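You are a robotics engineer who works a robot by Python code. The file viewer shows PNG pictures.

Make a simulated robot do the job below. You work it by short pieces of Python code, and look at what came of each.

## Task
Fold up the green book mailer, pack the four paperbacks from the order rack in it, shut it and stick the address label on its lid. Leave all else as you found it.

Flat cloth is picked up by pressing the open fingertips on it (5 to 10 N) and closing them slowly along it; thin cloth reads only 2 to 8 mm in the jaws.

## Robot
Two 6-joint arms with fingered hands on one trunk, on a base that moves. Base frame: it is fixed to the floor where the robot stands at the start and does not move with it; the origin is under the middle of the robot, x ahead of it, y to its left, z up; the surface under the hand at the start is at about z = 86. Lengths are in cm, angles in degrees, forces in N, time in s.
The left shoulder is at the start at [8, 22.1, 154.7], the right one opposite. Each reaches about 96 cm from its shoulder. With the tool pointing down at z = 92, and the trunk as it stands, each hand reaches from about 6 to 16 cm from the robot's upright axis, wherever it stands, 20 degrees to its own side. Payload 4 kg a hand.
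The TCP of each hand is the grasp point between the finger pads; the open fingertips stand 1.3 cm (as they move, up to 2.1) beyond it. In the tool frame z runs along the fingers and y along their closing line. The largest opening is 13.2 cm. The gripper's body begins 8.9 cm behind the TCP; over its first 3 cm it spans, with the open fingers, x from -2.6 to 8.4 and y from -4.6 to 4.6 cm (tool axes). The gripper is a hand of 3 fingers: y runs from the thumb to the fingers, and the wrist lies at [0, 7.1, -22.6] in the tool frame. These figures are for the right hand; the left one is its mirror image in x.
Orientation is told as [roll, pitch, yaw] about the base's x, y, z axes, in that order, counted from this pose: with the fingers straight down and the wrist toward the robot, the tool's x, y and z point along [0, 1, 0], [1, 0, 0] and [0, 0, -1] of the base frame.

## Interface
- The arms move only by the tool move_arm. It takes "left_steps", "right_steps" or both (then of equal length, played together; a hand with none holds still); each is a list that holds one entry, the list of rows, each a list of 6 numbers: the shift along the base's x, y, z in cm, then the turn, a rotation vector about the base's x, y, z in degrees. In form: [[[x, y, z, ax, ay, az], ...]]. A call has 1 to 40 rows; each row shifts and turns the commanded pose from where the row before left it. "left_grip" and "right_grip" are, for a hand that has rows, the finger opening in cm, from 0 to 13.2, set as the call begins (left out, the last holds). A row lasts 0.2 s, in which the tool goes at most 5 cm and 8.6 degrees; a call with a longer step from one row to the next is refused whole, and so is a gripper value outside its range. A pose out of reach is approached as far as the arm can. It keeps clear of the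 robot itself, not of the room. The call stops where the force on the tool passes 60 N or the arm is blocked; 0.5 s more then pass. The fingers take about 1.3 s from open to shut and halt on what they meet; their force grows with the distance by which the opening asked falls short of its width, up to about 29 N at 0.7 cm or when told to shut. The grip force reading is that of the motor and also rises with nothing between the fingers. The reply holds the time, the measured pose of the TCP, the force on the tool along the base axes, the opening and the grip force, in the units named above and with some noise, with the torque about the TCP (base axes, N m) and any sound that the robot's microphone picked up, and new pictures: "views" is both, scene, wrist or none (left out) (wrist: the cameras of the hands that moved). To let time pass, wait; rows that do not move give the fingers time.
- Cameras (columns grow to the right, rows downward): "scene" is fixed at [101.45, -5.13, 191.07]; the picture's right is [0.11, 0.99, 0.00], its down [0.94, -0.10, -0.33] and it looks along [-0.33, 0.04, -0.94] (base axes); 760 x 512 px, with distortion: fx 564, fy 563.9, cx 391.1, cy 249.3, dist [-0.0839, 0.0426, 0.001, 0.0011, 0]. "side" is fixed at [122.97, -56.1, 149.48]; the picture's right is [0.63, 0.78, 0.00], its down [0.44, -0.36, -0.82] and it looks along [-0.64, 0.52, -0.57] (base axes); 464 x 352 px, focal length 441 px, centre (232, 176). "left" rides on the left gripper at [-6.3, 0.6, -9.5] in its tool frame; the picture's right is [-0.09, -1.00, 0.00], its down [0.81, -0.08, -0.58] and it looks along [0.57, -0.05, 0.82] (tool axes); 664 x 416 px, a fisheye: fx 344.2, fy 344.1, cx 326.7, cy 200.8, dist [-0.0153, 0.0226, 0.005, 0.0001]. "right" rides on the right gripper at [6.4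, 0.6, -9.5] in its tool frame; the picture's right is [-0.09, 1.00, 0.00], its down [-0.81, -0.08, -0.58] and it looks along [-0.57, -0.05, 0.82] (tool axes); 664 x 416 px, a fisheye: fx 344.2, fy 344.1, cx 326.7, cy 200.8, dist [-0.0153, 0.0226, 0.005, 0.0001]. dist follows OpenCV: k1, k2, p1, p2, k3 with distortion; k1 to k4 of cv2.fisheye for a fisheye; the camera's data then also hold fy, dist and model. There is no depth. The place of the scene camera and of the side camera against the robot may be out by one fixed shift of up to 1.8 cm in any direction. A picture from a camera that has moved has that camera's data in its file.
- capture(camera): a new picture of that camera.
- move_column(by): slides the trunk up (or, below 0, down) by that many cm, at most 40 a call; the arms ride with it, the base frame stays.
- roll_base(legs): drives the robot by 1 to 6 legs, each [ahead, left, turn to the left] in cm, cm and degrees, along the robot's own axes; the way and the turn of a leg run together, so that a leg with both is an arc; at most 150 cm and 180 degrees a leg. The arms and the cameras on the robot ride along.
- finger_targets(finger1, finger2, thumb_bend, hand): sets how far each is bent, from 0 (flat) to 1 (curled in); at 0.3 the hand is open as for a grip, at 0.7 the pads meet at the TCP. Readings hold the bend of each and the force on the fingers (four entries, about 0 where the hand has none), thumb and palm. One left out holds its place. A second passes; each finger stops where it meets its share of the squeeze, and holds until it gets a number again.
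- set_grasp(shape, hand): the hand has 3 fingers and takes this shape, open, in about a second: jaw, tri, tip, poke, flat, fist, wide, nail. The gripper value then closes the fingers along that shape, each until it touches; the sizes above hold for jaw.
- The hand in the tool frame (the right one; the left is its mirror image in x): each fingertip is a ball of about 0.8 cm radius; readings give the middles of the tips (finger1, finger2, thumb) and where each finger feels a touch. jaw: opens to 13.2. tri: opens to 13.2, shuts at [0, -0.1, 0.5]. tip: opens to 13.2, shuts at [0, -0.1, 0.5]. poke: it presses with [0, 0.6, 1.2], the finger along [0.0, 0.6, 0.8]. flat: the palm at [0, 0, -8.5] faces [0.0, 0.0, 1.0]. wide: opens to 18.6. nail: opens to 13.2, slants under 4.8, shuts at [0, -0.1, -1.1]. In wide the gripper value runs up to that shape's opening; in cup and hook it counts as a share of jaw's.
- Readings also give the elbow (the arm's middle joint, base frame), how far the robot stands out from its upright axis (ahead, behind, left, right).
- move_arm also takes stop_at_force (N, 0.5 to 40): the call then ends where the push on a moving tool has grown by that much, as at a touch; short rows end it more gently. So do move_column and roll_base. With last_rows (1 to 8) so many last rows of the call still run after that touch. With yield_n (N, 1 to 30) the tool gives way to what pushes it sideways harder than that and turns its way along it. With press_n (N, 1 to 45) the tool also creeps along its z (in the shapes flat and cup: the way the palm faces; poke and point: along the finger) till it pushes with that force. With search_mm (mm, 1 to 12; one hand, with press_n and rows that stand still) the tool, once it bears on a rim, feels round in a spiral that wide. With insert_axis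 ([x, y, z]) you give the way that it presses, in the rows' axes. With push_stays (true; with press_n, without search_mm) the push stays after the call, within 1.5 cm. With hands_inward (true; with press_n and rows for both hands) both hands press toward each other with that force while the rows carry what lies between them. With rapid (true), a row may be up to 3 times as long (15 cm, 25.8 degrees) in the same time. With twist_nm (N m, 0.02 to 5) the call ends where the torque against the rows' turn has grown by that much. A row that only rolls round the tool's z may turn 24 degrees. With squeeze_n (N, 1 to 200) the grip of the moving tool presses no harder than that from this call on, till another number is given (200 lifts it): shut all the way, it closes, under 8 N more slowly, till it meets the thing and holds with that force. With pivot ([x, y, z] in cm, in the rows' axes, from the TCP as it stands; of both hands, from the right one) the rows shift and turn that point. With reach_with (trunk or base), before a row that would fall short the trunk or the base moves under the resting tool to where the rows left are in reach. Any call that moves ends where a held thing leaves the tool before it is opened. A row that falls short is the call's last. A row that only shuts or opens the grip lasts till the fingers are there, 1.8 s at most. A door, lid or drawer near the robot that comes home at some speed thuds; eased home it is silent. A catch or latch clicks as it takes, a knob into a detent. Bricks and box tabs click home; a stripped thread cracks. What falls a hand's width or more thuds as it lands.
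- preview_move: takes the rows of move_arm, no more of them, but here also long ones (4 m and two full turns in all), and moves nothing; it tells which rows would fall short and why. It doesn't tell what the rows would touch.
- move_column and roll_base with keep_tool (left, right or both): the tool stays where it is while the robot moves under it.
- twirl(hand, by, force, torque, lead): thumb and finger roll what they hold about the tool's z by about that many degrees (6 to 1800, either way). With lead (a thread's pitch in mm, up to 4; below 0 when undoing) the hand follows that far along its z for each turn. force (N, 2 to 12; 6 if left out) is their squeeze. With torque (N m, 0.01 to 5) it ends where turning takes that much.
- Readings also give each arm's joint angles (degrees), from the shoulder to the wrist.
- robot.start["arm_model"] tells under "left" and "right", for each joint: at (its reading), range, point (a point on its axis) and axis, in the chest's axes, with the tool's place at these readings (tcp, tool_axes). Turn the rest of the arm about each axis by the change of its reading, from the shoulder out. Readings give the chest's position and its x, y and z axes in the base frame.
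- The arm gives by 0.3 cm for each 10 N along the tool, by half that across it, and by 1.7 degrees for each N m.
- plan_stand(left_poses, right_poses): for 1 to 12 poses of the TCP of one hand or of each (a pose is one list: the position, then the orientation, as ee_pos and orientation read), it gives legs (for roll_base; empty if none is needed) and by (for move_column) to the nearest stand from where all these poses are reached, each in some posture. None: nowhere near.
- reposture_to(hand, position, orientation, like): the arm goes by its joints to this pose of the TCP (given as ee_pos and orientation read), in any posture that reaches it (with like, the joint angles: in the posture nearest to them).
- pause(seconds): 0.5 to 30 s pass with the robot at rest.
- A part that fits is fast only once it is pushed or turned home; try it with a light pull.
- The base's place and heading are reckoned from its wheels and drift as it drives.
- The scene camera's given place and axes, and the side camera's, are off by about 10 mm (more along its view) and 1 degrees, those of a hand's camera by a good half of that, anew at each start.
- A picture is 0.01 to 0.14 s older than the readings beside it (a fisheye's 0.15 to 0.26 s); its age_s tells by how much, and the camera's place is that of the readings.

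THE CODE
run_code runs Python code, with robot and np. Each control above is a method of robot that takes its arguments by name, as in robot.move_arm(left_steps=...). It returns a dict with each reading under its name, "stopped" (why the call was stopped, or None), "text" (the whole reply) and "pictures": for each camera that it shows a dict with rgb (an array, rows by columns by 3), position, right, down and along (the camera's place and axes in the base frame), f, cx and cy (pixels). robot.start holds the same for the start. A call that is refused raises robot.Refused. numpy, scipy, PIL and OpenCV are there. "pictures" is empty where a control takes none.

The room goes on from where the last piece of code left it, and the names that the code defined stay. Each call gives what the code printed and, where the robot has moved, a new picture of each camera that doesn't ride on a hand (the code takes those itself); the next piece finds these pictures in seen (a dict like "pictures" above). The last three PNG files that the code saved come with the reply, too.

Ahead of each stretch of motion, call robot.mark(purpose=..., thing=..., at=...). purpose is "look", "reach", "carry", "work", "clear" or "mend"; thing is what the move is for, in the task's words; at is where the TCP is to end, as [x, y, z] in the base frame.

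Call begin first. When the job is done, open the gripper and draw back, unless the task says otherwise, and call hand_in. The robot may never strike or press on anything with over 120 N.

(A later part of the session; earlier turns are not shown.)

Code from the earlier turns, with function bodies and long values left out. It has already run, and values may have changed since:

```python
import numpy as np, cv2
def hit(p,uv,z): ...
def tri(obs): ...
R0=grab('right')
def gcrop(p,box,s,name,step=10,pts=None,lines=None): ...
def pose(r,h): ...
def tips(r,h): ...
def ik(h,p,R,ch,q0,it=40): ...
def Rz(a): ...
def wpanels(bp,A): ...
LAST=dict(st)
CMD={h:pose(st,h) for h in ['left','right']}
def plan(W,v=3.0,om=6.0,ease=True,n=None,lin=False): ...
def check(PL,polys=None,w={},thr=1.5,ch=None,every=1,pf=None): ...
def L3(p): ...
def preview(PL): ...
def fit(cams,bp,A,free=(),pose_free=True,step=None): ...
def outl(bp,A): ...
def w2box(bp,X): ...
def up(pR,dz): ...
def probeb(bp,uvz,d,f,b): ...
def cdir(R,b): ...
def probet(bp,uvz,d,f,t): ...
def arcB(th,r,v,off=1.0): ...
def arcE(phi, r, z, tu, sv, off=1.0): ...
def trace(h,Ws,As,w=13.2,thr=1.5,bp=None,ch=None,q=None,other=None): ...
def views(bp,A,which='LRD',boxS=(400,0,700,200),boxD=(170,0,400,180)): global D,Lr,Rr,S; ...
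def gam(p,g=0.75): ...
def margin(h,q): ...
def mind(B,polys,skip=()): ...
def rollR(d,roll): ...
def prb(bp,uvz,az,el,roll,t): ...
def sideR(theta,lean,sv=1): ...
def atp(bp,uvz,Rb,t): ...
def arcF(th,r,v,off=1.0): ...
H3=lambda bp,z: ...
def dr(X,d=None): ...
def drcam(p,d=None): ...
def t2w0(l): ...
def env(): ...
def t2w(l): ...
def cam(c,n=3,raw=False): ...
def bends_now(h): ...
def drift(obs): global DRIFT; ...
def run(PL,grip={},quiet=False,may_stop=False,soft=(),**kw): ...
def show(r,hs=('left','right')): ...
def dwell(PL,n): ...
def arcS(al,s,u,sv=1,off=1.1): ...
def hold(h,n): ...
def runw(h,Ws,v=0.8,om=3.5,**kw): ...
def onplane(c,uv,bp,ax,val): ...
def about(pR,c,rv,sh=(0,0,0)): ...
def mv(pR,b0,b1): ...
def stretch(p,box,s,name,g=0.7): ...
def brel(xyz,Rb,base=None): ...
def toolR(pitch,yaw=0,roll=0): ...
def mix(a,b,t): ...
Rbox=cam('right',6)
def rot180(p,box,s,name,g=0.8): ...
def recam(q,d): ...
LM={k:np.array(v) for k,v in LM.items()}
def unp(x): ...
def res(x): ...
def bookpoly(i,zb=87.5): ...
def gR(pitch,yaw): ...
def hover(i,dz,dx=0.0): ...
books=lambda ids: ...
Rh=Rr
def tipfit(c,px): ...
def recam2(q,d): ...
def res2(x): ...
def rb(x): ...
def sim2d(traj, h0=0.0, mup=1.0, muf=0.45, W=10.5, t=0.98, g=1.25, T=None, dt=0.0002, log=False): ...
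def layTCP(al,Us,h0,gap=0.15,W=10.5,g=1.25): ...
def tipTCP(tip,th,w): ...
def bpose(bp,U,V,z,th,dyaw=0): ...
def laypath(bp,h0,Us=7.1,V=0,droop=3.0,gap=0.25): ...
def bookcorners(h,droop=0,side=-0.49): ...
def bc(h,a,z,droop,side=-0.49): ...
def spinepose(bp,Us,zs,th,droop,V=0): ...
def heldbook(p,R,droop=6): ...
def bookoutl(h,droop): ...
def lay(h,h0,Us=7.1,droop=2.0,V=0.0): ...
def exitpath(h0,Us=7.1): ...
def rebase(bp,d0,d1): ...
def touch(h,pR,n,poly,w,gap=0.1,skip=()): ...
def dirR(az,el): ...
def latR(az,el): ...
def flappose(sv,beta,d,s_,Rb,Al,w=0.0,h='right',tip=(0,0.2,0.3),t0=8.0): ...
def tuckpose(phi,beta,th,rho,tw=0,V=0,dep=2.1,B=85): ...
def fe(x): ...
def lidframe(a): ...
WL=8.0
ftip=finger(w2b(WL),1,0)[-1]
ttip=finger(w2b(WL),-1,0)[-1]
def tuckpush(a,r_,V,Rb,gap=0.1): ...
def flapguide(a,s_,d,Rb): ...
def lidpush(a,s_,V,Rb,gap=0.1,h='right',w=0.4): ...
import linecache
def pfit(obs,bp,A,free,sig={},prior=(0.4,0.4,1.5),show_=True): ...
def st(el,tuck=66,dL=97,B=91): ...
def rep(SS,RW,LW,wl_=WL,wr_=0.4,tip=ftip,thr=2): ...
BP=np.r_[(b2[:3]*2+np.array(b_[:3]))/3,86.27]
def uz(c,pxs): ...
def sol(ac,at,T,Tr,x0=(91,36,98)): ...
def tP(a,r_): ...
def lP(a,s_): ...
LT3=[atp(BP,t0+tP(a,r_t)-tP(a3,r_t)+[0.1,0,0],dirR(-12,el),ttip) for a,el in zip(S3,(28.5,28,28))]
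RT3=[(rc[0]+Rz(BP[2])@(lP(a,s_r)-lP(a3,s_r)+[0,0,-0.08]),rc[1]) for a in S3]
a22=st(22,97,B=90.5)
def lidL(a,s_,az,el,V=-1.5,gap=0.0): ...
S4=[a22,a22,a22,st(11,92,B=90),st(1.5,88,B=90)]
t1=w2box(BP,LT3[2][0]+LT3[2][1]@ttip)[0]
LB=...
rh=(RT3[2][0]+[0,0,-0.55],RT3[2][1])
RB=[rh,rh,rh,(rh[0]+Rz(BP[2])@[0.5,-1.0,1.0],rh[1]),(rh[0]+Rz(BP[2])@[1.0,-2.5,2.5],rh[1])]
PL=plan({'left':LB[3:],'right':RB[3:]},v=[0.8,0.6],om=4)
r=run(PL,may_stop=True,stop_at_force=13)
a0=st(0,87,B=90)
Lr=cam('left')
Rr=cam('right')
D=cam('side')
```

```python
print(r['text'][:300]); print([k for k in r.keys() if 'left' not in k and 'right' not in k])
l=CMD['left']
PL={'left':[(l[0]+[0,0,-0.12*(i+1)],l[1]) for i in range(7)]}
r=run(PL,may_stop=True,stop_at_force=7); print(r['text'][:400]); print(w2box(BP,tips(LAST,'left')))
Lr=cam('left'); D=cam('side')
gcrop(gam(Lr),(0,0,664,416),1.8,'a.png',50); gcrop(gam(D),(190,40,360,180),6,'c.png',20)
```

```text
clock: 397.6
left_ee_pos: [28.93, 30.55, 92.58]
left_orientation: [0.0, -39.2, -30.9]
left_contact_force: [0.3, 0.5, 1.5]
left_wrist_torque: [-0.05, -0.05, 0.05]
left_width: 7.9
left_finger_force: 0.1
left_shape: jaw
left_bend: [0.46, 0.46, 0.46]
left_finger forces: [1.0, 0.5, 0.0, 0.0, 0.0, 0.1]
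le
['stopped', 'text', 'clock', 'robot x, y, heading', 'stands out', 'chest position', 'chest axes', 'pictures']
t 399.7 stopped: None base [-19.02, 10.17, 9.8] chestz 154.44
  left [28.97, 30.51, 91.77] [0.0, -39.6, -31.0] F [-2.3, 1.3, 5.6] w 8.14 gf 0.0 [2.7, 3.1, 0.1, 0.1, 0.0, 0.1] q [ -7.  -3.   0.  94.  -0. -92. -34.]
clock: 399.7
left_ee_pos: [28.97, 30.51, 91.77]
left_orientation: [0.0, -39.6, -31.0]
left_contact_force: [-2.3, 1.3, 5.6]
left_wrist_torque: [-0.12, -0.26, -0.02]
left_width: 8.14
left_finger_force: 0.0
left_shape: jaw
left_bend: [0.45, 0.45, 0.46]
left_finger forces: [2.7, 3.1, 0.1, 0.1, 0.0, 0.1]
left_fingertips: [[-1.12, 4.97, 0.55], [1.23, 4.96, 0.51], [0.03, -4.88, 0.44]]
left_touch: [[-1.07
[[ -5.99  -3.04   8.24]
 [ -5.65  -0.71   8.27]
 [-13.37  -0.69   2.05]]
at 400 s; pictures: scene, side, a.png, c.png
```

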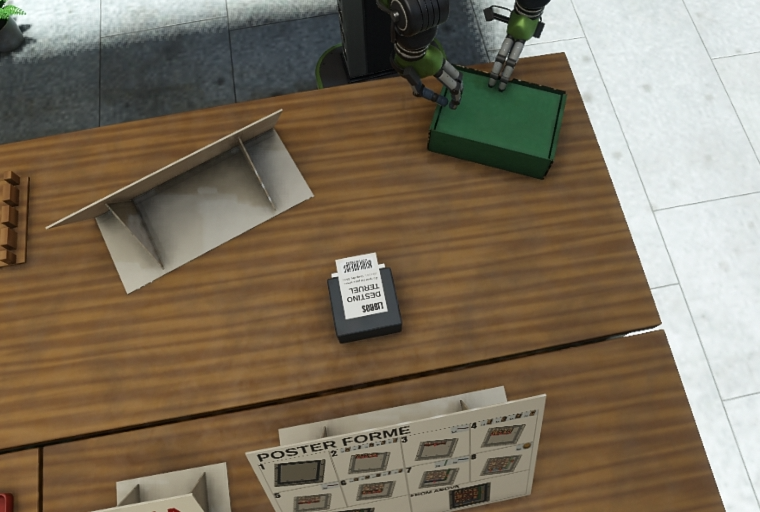

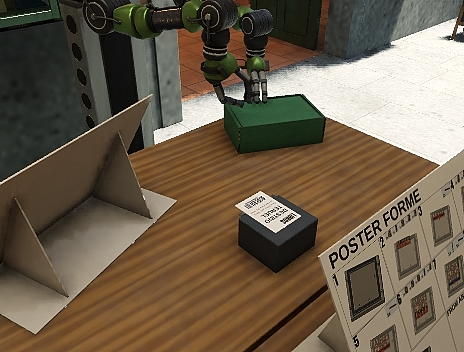

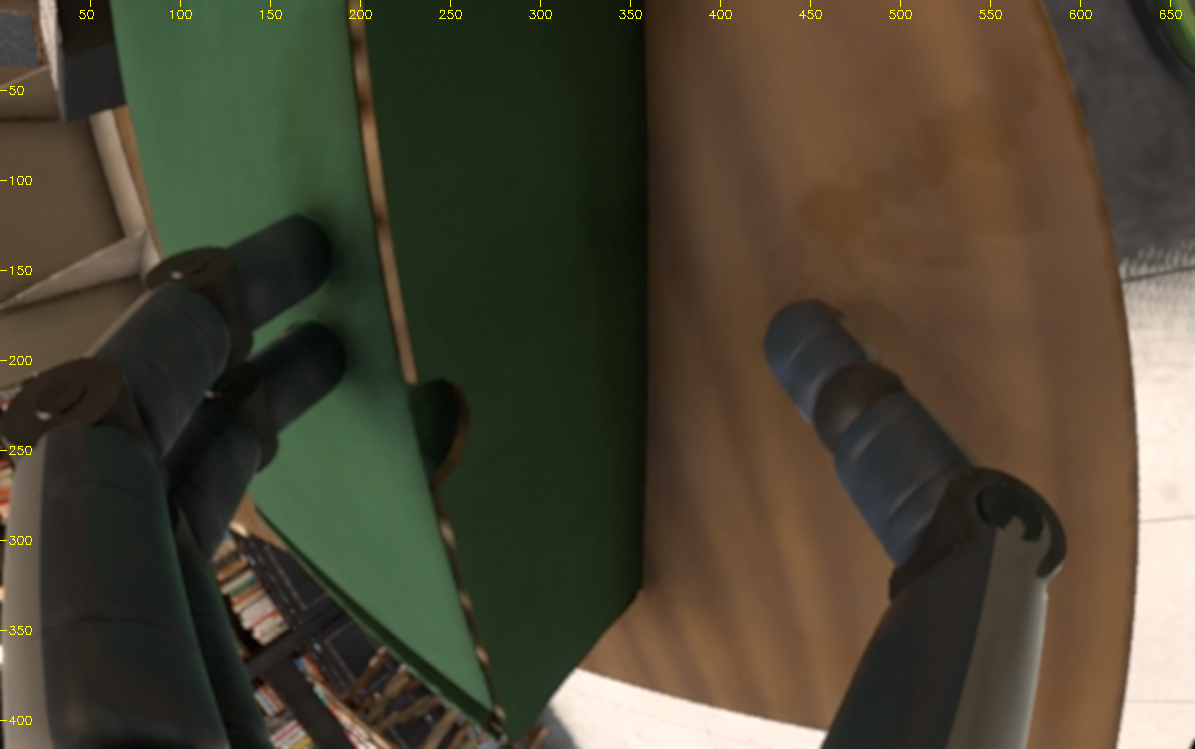

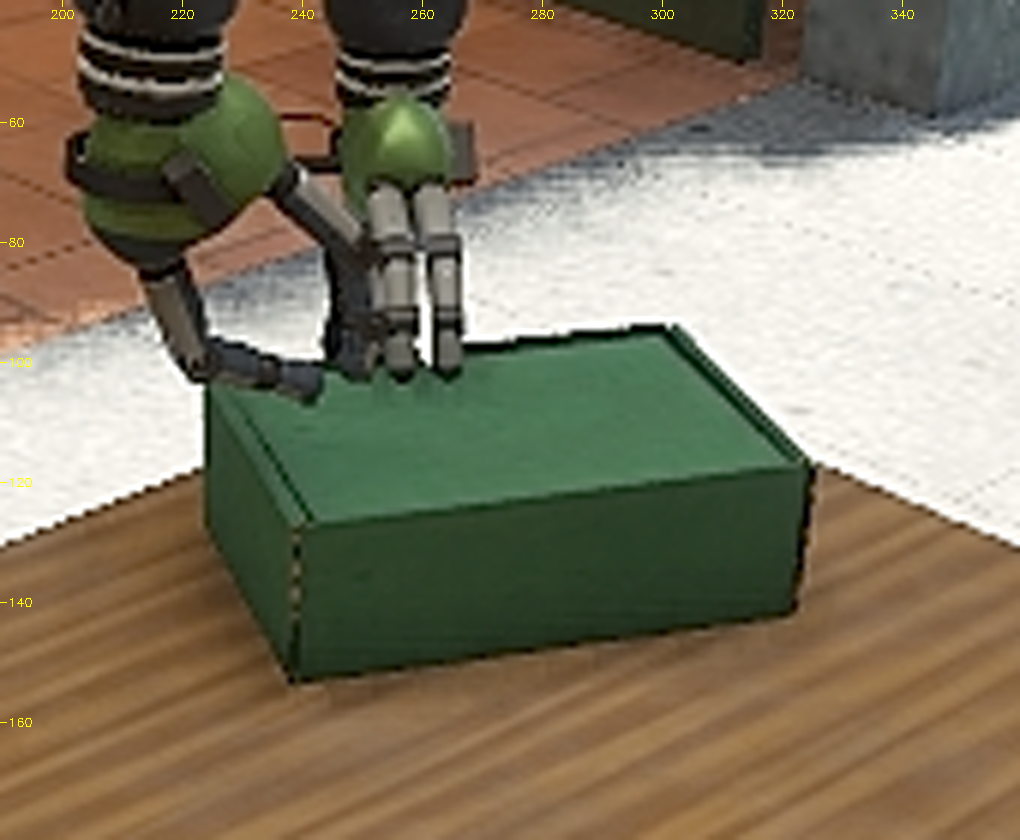

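```python
import re,os
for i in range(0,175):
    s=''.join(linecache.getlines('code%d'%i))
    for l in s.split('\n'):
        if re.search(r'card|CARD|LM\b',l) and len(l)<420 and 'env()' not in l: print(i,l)
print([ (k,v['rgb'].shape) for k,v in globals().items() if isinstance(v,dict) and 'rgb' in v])
print(os.listdir('.'))
S=cam('scene',8); D=cam('side',8)
gcrop(S,(315,240,415,355),8,'a.png',10); gcrop(D,(220,180,330,285),8,'b.png',10)
```

```text
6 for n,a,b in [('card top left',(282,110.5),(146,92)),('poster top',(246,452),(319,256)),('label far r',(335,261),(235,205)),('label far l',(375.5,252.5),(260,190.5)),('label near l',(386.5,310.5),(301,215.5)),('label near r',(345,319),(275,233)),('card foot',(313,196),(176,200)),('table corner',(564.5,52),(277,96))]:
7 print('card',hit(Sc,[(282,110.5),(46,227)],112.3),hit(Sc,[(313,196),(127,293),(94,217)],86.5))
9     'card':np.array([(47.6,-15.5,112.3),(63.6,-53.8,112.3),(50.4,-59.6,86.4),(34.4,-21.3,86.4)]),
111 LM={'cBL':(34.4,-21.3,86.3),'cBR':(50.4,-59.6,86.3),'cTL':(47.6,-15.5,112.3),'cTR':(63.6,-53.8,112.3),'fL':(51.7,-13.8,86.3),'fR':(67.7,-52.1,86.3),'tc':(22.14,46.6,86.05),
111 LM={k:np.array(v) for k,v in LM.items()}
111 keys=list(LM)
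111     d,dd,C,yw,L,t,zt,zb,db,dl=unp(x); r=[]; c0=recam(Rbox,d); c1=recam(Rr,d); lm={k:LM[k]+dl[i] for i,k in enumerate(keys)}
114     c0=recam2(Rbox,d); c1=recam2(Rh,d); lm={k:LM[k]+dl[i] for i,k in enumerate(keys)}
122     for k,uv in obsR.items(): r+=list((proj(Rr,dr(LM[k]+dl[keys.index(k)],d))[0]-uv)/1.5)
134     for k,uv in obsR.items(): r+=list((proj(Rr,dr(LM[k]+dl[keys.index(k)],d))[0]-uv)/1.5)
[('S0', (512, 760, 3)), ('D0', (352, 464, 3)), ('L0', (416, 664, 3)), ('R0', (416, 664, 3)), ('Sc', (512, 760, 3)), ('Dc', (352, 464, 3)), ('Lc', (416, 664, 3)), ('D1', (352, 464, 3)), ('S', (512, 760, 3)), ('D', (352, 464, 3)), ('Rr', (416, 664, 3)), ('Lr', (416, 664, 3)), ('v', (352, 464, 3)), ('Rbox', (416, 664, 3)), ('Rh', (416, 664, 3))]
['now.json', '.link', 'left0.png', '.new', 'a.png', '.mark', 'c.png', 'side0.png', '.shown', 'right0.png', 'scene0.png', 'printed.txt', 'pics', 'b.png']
at 400 s; pictures: a.png, b.png
```

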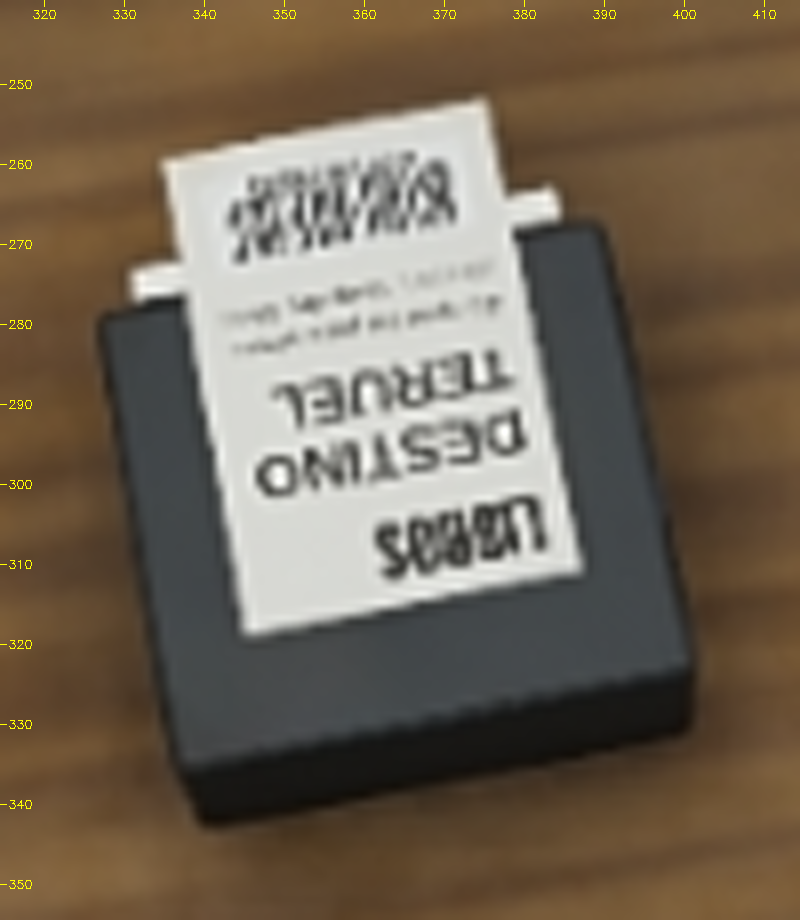

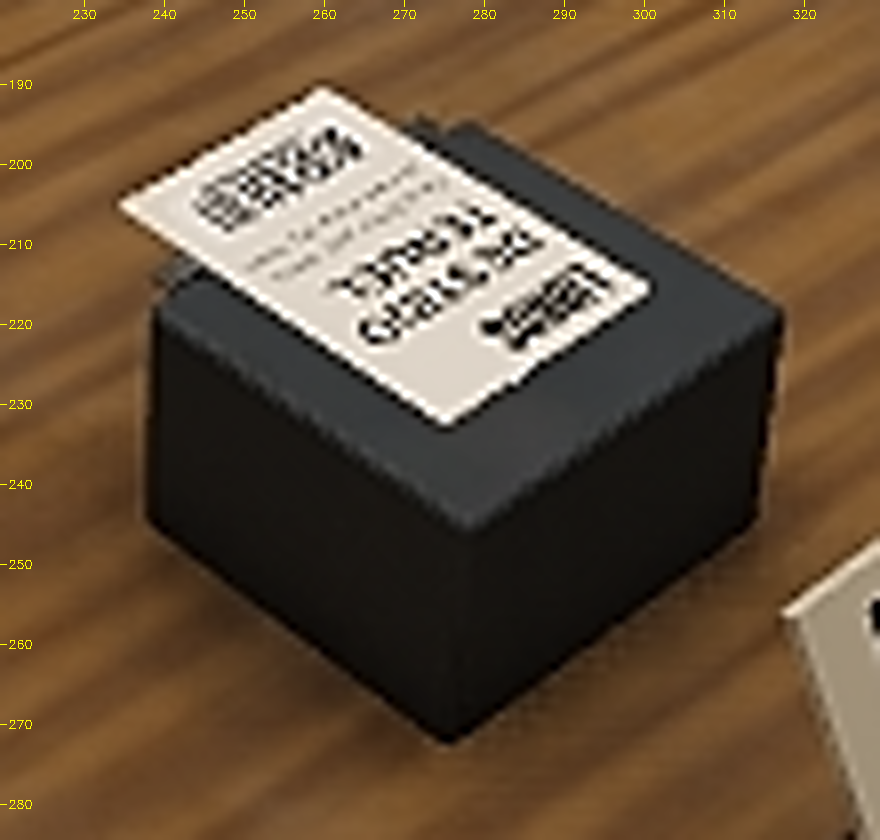

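```python
gcrop(gam(Rh),(0,0,664,416),1.8,'a.png',50); gcrop(gam(Rbox),(0,0,664,416),1.8,'b.png',50); gcrop(gam(R0),(0,0,664,416),1.8,'c.png',50)
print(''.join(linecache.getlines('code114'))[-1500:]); print('-----'); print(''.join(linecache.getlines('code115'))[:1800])
```

```text
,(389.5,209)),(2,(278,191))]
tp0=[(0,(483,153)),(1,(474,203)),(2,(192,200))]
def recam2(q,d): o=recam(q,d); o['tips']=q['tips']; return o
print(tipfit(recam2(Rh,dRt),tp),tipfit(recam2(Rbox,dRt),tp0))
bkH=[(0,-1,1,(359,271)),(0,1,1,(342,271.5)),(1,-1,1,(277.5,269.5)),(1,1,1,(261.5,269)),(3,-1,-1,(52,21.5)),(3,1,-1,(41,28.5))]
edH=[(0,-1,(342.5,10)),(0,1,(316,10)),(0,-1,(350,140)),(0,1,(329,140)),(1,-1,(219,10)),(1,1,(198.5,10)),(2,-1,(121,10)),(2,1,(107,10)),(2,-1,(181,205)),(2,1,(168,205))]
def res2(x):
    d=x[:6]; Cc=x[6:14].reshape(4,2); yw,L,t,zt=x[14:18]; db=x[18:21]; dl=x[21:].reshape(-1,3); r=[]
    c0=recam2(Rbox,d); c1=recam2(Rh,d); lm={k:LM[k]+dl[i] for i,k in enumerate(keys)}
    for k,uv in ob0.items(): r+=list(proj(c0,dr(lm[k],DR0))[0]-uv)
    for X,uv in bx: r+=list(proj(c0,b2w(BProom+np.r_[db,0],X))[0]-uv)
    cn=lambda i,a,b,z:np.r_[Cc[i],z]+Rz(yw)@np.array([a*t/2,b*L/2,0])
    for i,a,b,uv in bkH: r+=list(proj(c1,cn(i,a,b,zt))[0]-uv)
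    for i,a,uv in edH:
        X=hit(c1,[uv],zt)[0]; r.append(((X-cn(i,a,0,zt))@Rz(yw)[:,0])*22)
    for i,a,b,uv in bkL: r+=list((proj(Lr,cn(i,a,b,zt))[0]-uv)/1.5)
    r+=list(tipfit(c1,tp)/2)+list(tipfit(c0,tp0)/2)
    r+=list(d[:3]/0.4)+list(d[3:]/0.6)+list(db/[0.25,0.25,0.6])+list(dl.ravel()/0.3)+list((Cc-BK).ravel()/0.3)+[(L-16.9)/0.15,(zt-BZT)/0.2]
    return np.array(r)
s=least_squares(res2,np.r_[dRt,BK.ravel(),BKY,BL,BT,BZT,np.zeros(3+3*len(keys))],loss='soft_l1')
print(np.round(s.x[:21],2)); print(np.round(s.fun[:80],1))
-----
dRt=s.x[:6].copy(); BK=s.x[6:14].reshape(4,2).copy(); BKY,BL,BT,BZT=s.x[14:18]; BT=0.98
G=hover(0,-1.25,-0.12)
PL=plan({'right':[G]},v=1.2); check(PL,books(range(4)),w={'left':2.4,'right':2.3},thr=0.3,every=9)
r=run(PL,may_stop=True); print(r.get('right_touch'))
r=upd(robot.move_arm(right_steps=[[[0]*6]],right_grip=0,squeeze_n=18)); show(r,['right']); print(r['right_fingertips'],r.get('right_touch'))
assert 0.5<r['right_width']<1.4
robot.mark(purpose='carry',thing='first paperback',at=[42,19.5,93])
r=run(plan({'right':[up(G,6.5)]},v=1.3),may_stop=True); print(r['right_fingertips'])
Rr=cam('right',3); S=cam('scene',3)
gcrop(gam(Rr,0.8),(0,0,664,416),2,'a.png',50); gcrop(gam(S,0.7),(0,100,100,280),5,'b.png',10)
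at 400 s; pictures: a.png, b.png, c.png
```

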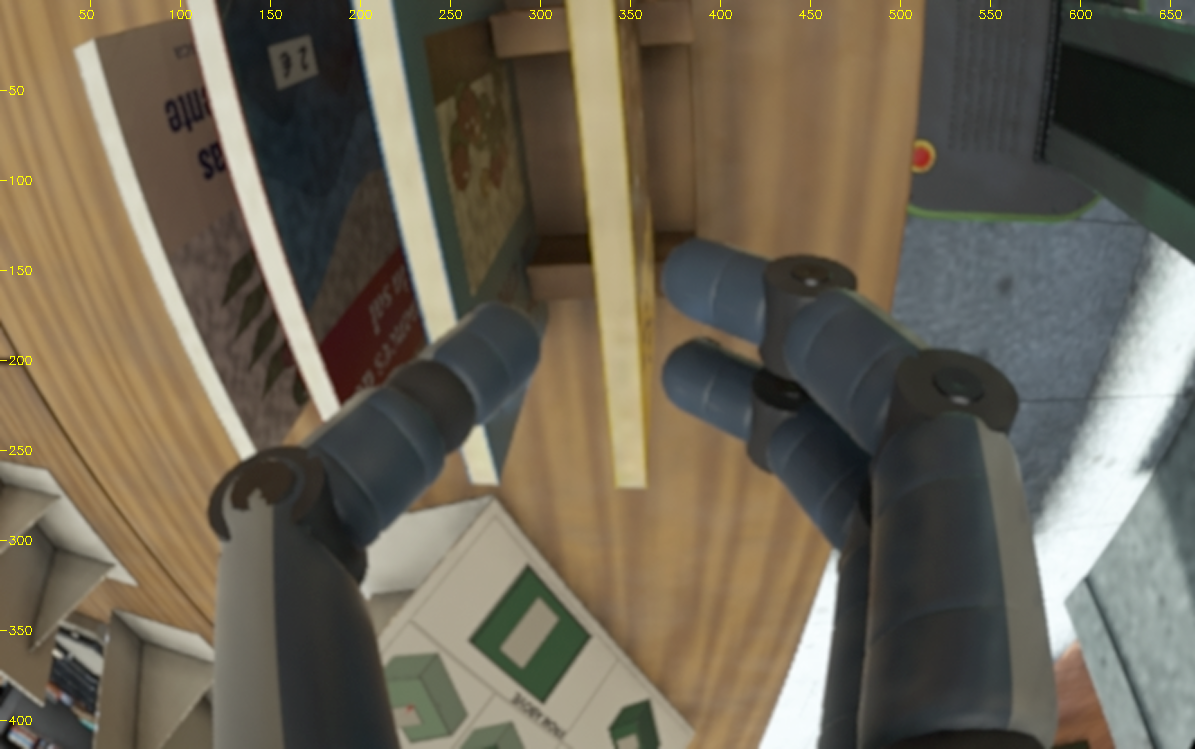

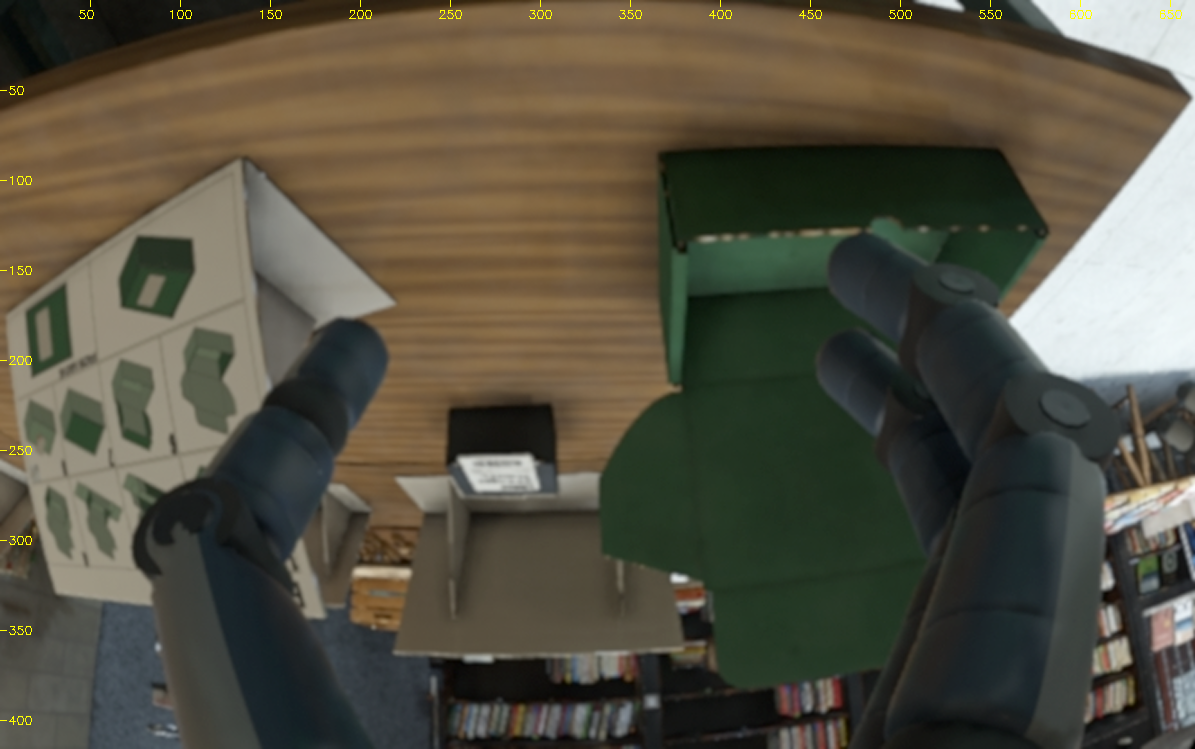

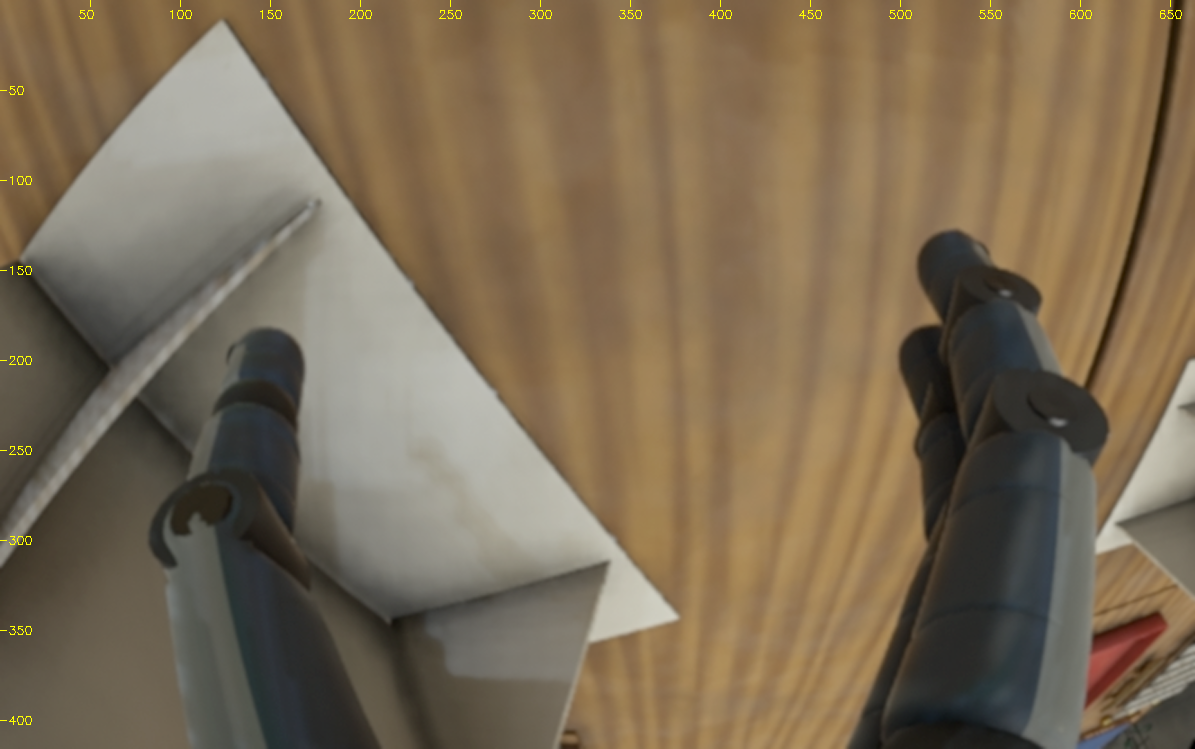

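```python
LC={k:dr(LM[k]) for k in ('lNR','lNL','lFL','lFR')}; print(LC)
for k,ps,pd in (('lNR',(334.7,259.7),(234.2,205)),('lNL',(375.2,251.8),(259.7,190.2)),('lFL',(387.3,311),(300.7,215.3)),('lFR',(345,319),(275.2,232.6))):
    print(k,tri([S,D],[ps,pd]) if 0 else '',hit(S,[ps],93.6),hit(D,[pd],93.6))
```

```text
{'lNR': array([67.28, -7.52, 93.6 ]), 'lNL': array([66.33,  0.01, 93.6 ]), 'lFL': array([77.55,  1.06, 93.6 ]), 'lFR': array([78.36, -6.52, 93.6 ])}
lNR  [[67.07 -7.6  93.6 ]] [[66.99 -7.6  93.6 ]]
lNL  [[66.27 -0.02 93.6 ]] [[66.13 -0.03 93.6 ]]
lFL  [[77.63  1.12 93.6 ]] [[77.56  1.02 93.6 ]]
lFR  [[78.35 -6.53 93.6 ]] [[78.4  -6.54 93.6 ]]
at 400 s; pictures: none, as the robot has not moved
```

```python
CH0=np.array(robot.start['chest axes']).T
def stand2(x,y,hd,z): return np.array([x,y,z])+Rz(hd)@np.array([0.5,0.17,0]),Rz(hd)@CH0
LN=np.array([66.65,-3.8,93.6]); LH=5.4; LL,LWd=11.4,7.6
def Wdir(hd,el): return Rz(hd)@dirR(0,el)
ptip=np.array([0,0,0.45])
def lpick(daz,el,inn=1.2): R=Wdir(LH+daz,el); return LN+Rz(LH)@[inn,0,0]-R@ptip,R
def lplace(daz,el,h=2.2): return atp(BP,(-5.6+1.2+0.3,-2.1,8.1+h),dirR(daz,el),ptip)
def rpress(U,az,el): return atp(BP,(U,-2.1,8.1+0.85),dirR(az,el),ptip)
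res=[]
for x in (-19,-14,-9,-4):
  for y,hd in ((10.17,9.8),(10.17,0),(5,0),(5,-8),(12,-10),(0,0)):
    for z in (154,146,138,130):
        ch=stand2(x,y,hd,z); qL=np.array([-20,30,0,50,10,-50,-10.]); m=[]; qs=[]
        for h,w,q0 in (('left',lpick(-8,15),qL),('left',lplace(-8,28),np.array([-4,-8,0,105,14,-80,-40.])),('right',rpress(3,75,60),np.array([-15,17,0,85,-4,-105,-46.]))):
            q,e=ik(h,*w,ch,q0,100); m.append(min(margin(h,q),abs(q[5])-15) if e<0.05 else -e); qs.append(np.round(q))
        res.append((min(m),x,y,hd,z,np.round(m),qs))
res.sort(key=lambda t:-t[0])
for t in res[:14]: print(t)
print()
for t in [t for t in res if t[2]==10.17 and t[3]==9.8][:6]: print(t)
```

```text
(np.float64(9.571007347936444), -14, 0, 0, 146, array([26., 14., 10.]), [array([-25.,  42.,   0.,  31., -20., -41.,  34.]), array([ 28., -14.,   0., 118.,  19., -92., -56.]), array([ -44.,   39.,    0.,   57.,   -2., -105.,   -9.])])
(np.float64(3.6451560093202318), -19, 0, 0, 138, array([29., 10.,  4.]), [array([-23.,  49.,   0.,  31., -16., -48.,  28.]), array([  24.,   -3.,    0.,  122.,   18., -105.,  -47.]), array([ -41.,   48.,    0.,   54.,   -2., -111.,  -13.])])
(np.float64(3.548250020793404), -19, 5, -8, 138, array([37., 11.,  4.]), [array([-19.,  44.,   0.,  39., -18., -53.,  32.]), array([  28.,  -10.,    0.,  129.,   17., -104.,  -44.]), array([ -45.,   47.,    0.,   55.,   -3., -111.,  -17.])])
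(np.float64(-0.7908409126437489), -14, 12, -10, 146, array([-1.,  0.,  5.]), [array([-25.,  59.,   0.,   2., -35., -29.,  59.]), array([ 19., -25.,   0., 127.,  14., -84., -38.]), array([ -44.,   31.,    0.,   70.,   -4., -110.,  -20.])])
(np.float64(-0.7956671255476649), -19, 12, -10, 138, array([-0., 15., -1.]), [array([-23.,  62.,   0.,   4., -27., -38.,  47.]), array([  17.,  -13.,    0.,  132.,   13., -100.,  -33.]), array([ -41.,   41.,    0.,   66.,   -4., -115.,  -24.])])
(np.float64(-0.9142566037381225), -19, 5, 0, 138, array([-1., 12., -1.]), [array([-27.,  48.,   0.,  35., -16., -51.,  30.]), array([  16.,   -6.,    0.,  125.,   16., -103.,  -40.]), array([ -38.,   41.,    0.,   66.,   -3., -115.,  -17.])])
(np.float64(-1.0178505095988173), -14, 5, 0, 146, array([-1., 10.,  5.]), [array([-29.,  61.,   0.,   2., -32., -24.,  52.]), array([ 19., -17.,   0., 121.,  16., -89., -47.]), array([ -41.,   32.,    0.,   68.,   -2., -110.,  -13.])])
(np.float64(-1.1012313180240354), -9, 10.17, 0, 146, array([19.,  9., -1.]), [array([-36.,  46.,   0.,  21., -29., -41.,  51.]), array([ 10., -27.,   0., 128.,  14., -84., -39.]), array([ -40.,   20.,    0.,   87.,   -3., -115.,  -14.])])
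(np.float64(-1.4637517584032087), -14, 0, 0, 138, array([44.,  9., -1.]), [array([-25.,  35.,   0.,  55., -15., -59.,  26.]), array([  28.,  -10.,    0.,  129.,   19., -106.,  -51.]), array([ -44.,   40.,    0.,   68.,   -2., -115.,   -9.])])
(np.float64(-1.698078378437127), -14, 5, -8, 138, array([46.,  3., -2.]), [array([-22.,  33.,   0.,  59., -17., -61.,  31.]), array([  32.,  -17.,    0.,  135.,   18., -104.,  -48.]), array([ -47.,   40.,    0.,   69.,   -3., -115.,  -15.])])
(np.float64(-2.204850850531925), -19, 5, -8, 146, array([-2., 15., 17.]), [array([-19.,  45.,   0.,  27., -18., -41.,  34.]), array([ 28., -13.,   0., 118.,  17., -90., -48.]), array([-45.,  48.,   0.,  40.,  -3., -98., -17.])])
(np.float64(-2.319751206507696), -4, 10.17, 0, 154, array([-2.,  0.,  8.]), [array([-39.,  48.,   0.,   4., -39., -28.,  66.]), array([ 13., -34.,   0., 118.,  16., -69., -47.]), array([ -44.,   13.,    0.,   84.,   -2., -107.,  -10.])])
(np.float64(-2.578778346788652), -4, 10.17, 0, 146, array([38., -1., -3.]), [array([-39.,  32.,   0.,  48., -25., -53.,  47.]), array([ 13., -35.,   0., 132.,  15., -81., -43.]), array([ -44.,   15.,    0.,   95.,   -2., -115.,  -10.])])
(np.float64(-3.0117698637975465), -9, 5, 0, 154, array([-3., -3., 14.]), [array([-32.,  37.,   0.,  27., -22., -35.,  42.]), array([ 23., -24.,   0., 113.,  18., -76., -56.]), array([ -44.,   25.,    0.,   66.,   -2., -101.,   -9.])])

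(np.float64(-3.084209839972495), -9, 10.17, 9.8, 146, array([-3., 23., -3.]), [array([-44.,  45.,   0.,  28., -21., -44.,  41.]), array([ -4., -21.,   0., 124.,  13., -85., -35.]), array([ -32.,   14.,    0.,   96.,   -2., -115.,  -13.])])
(np.float64(-3.700387576838687), -4, 10.17, 9.8, 146, array([23., 18., -4.]), [array([-47.,  44.,   0.,  25., -28., -43.,  51.]), array([ -2., -29.,   0., 129.,  13., -83., -37.]), array([ -36.,    9.,    0.,  103.,   -2., -115.,   -8.])])
(np.float64(-4.538009147150236), -4, 10.17, 9.8, 154, array([-5., 23.,  6.]), [array([-47.,  39.,   0.,  27., -22., -38.,  46.]), array([ -2., -28.,   0., 115.,  14., -70., -40.]), array([ -36.,    7.,    0.,   91.,   -1., -109.,   -8.])])
(np.float64(-6.622798654108082), -14, 10.17, 9.8, 146, array([-7., 27., -1.]), [array([-42.,  47.,   0.,  27., -16., -44.,  35.]), array([ -5., -13.,   0., 117.,  12., -86., -34.]), array([ -28.,   20.,    0.,   87.,   -3., -115.,  -17.])])
(np.float64(-6.7739388099188895), -19, 10.17, 9.8, 138, array([-7., 15., -6.]), [array([-40.,  53.,   0.,  27., -15., -49.,  31.]), array([  -5.,   -2.,    0.,  121.,   12., -100.,  -30.]), array([ -25.,   30.,    0.,   86.,   -4., -115.,  -21.])])
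(np.float64(-8.200450210835108), -14, 10.17, 9.8, 138, array([-3., 15., -8.]), [array([-42.,  52.,   0.,  27., -19., -49.,  36.]), array([  -5.,   -9.,    0.,  128.,   13., -100.,  -31.]), array([ -28.,   24.,    0.,   97.,   -3., -115.,  -18.])])
at 400 s; pictures: none, as the robot has not moved
```

```python
res=[]
for x in (-14,-11,-8,-5,-2):
  for y in (0,3,6):
   for hd in (0,-5,-10):
    for z in (154.45,147):
        ch=stand2(x,y,hd,z); m=[]; qs=[]
        for h,w,q0 in (('left',lpick(-8,15),np.array([-25,35,0,50,-18,-55,30.])),('left',lplace(-8,28),np.array([25,-15,0,118,18,-90,-50.])),('right',rpress(3,70,54),np.array([-44,35,0,65,-2,-100,-10.]))):
            q,e=ik(h,*w,ch,q0,100); m.append(min(margin(h,q),abs(q[5])-15) if e<0.05 else -e); qs.append(np.round(q).astype(int).tolist())
        res.append((round(min(m),1),x,y,hd,z,np.round(m).tolist(),qs))
res.sort(key=lambda t:-t[0])
for z in (154.45,147):
    for t in [t for t in res if t[4]==z][:9]: print(t)
    print()
```

```text
(np.float64(-1.1), -14, 0, -10, 154.45, [-1.0, -1.0, 20.0], [[-15, 33, 0, 34, -17, -35, 32], [46, -17, 0, 107, 20, -81, -67], [-53, 49, 0, 22, 0, -75, -5]])
(np.float64(-2.9), -11, 0, 0, 154.45, [-3.0, 2.0, 25.0], [[-26, 49, 0, 2, -30, -21, 47], [32, -18, 0, 108, 20, -79, -63], [-47, 31, 0, 55, 0, -90, -1]])
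(np.float64(-3.3), -14, 0, -5, 154.45, [-3.0, 6.0, 33.0], [[-20, 49, 0, 2, -27, -20, 43], [37, -16, 0, 106, 20, -80, -63], [-49, 41, 0, 37, 0, -82, -4]])
(np.float64(-3.8), -8, 6, 0, 154.45, [-3.0, -4.0, 18.0], [[-33, 49, 0, 2, -35, -24, 57], [22, -26, 0, 113, 18, -74, -55], [-45, 19, 0, 74, 0, -97, -4]])
(np.float64(-3.9), -11, 3, 0, 154.45, [-4.0, 1.0, 22.0], [[-29, 49, 0, 2, -29, -22, 48], [26, -20, 0, 109, 18, -77, -58], [-45, 26, 0, 62, 0, -93, -4]])
(np.float64(-4.3), -14, 3, -5, 154.45, [-4.0, 2.0, 28.0], [[-23, 50, 0, 2, -27, -22, 45], [31, -18, 0, 108, 19, -78, -58], [-47, 35, 0, 48, 0, -87, -6]])
(np.float64(-4.9), -14, 0, 0, 154.45, [-5.0, 13.0, 29.0], [[-25, 50, 0, 2, -23, -21, 39], [28, -14, 0, 104, 19, -79, -60], [-45, 36, 0, 47, 0, -86, -3]])
(np.float64(-5.0), -11, 6, 0, 154.45, [-5.0, 3.0, 20.0], [[-31, 50, 0, 2, -28, -24, 49], [19, -22, 0, 110, 17, -74, -52], [-42, 22, 0, 68, 0, -95, -6]])
(np.float64(-5.4), -14, 6, -5, 154.45, [-5.0, 2.0, 25.0], [[-25, 50, 0, 2, -26, -23, 46], [25, -20, 0, 109, 17, -75, -52], [-44, 31, 0, 55, -1, -90, -9]])

(np.float64(13.3), -14, 0, 0, 147, [22.0, 13.0, 15.0], [[-25, 44, 0, 24, -21, -37, 36], [28, -14, 0, 117, 19, -91, -56], [-45, 34, 0, 63, 0, -100, -4]])
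(np.float64(5.6), -14, 0, -5, 147, [29.0, 6.0, 17.0], [[-20, 36, 0, 40, -18, -44, 32], [37, -16, 0, 118, 19, -92, -59], [-49, 37, 0, 56, 0, -98, -4]])
(np.float64(3.1), -11, 6, 0, 147, [19.0, 3.0, 8.0], [[-32, 46, 0, 21, -27, -38, 46], [19, -22, 0, 123, 16, -86, -48], [-42, 23, 0, 81, 0, -107, -6]])
(np.float64(1.8), -11, 0, 0, 147, [31.0, 2.0, 12.0], [[-26, 34, 0, 43, -19, -46, 33], [32, -18, 0, 120, 19, -91, -59], [-47, 30, 0, 69, 0, -103, -1]])
(np.float64(1.6), -14, 3, -5, 147, [26.0, 2.0, 14.0], [[-23, 40, 0, 31, -22, -41, 38], [31, -18, 0, 120, 18, -89, -54], [-47, 33, 0, 63, 0, -101, -7]])
(np.float64(0.4), -11, 3, 0, 147, [28.0, 0.0, 10.0], [[-29, 38, 0, 35, -22, -43, 38], [26, -20, 0, 122, 18, -89, -54], [-45, 26, 0, 75, 0, -105, -4]])
(np.float64(-0.3), -14, 6, -5, 147, [-0.0, 1.0, 12.0], [[-25, 48, 0, 16, -27, -35, 46], [25, -20, 0, 122, 17, -87, -49], [-44, 30, 0, 70, -1, -103, -9]])
(np.float64(-1.2), -14, 0, -10, 147, [33.0, -1.0, 20.0], [[-15, 30, 0, 49, -17, -48, 31], [46, -17, 0, 120, 20, -92, -63], [-53, 42, 0, 49, 0, -95, -5]])
(np.float64(-2.5), -14, 6, 0, 147, [-3.0, 10.0, 10.0], [[-30, 56, 0, 2, -28, -29, 47], [17, -17, 0, 120, 16, -87, -46], [-40, 26, 0, 75, -1, -105, -8]])
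at 400 s; pictures: none, as the robot has not moved
```

```python
CMD['left']=pose(LAST,'left'); l0=CMD['left']; r0=CMD['right']
robot.mark(purpose='clear',thing='lid of the green book mailer',at=L3(l0[0]+[0,0,4.5]))
PL=plan({'left':[up(l0,1.5),(l0[0]+[0,0,4.5],Rz(BP[2])@dirR(-7,47))],'right':[(r0[0]+[-0.8,-0.5,0.6],r0[1]),(r0[0]+[-3,-2,2.2],Rz(BP[2])@dirR(91,53))]},v=[0.6,1.3],om=5)
r=run(PL,may_stop=True)
Lr=cam('left'); D=cam('side'); Rr=cam('right')
gcrop(gam(Lr),(0,0,664,416),1.8,'a.png',50); gcrop(gam(Rr),(0,0,664,416),1.8,'b.png',50); gcrop(gam(D),(190,40,360,180),6,'c.png',20)
```

```text
off left [ 0.14 -0.04 -0.02] 0.7
t 401.8 stopped: None base [-19.01, 10.17, 9.8] chestz 154.45
  left [29.11, 30.47, 96.25] [-0.1, -42.3, -28.8] F [-0.6, 0.4, 0.1] w 8.03 gf 0.0 [0.0, 0.0, 0.1, 0.0, 0.0, 0.0] q [ -7.  -5.   0. 103.   1. -96. -32.]
  right [36.09, 14.72, 102.66] [0.1, -36.9, 69.2] F [-0.6, -0.1, 0.6] w 0.36 gf 0.0 [0.1, 0.0, 0.1, 0.1, 0.0, 0.1] q [ -13.   10.    0.   98.   -2. -110.  -47.]
at 402 s; pictures: scene, side, a.png, b.png, c.png
```

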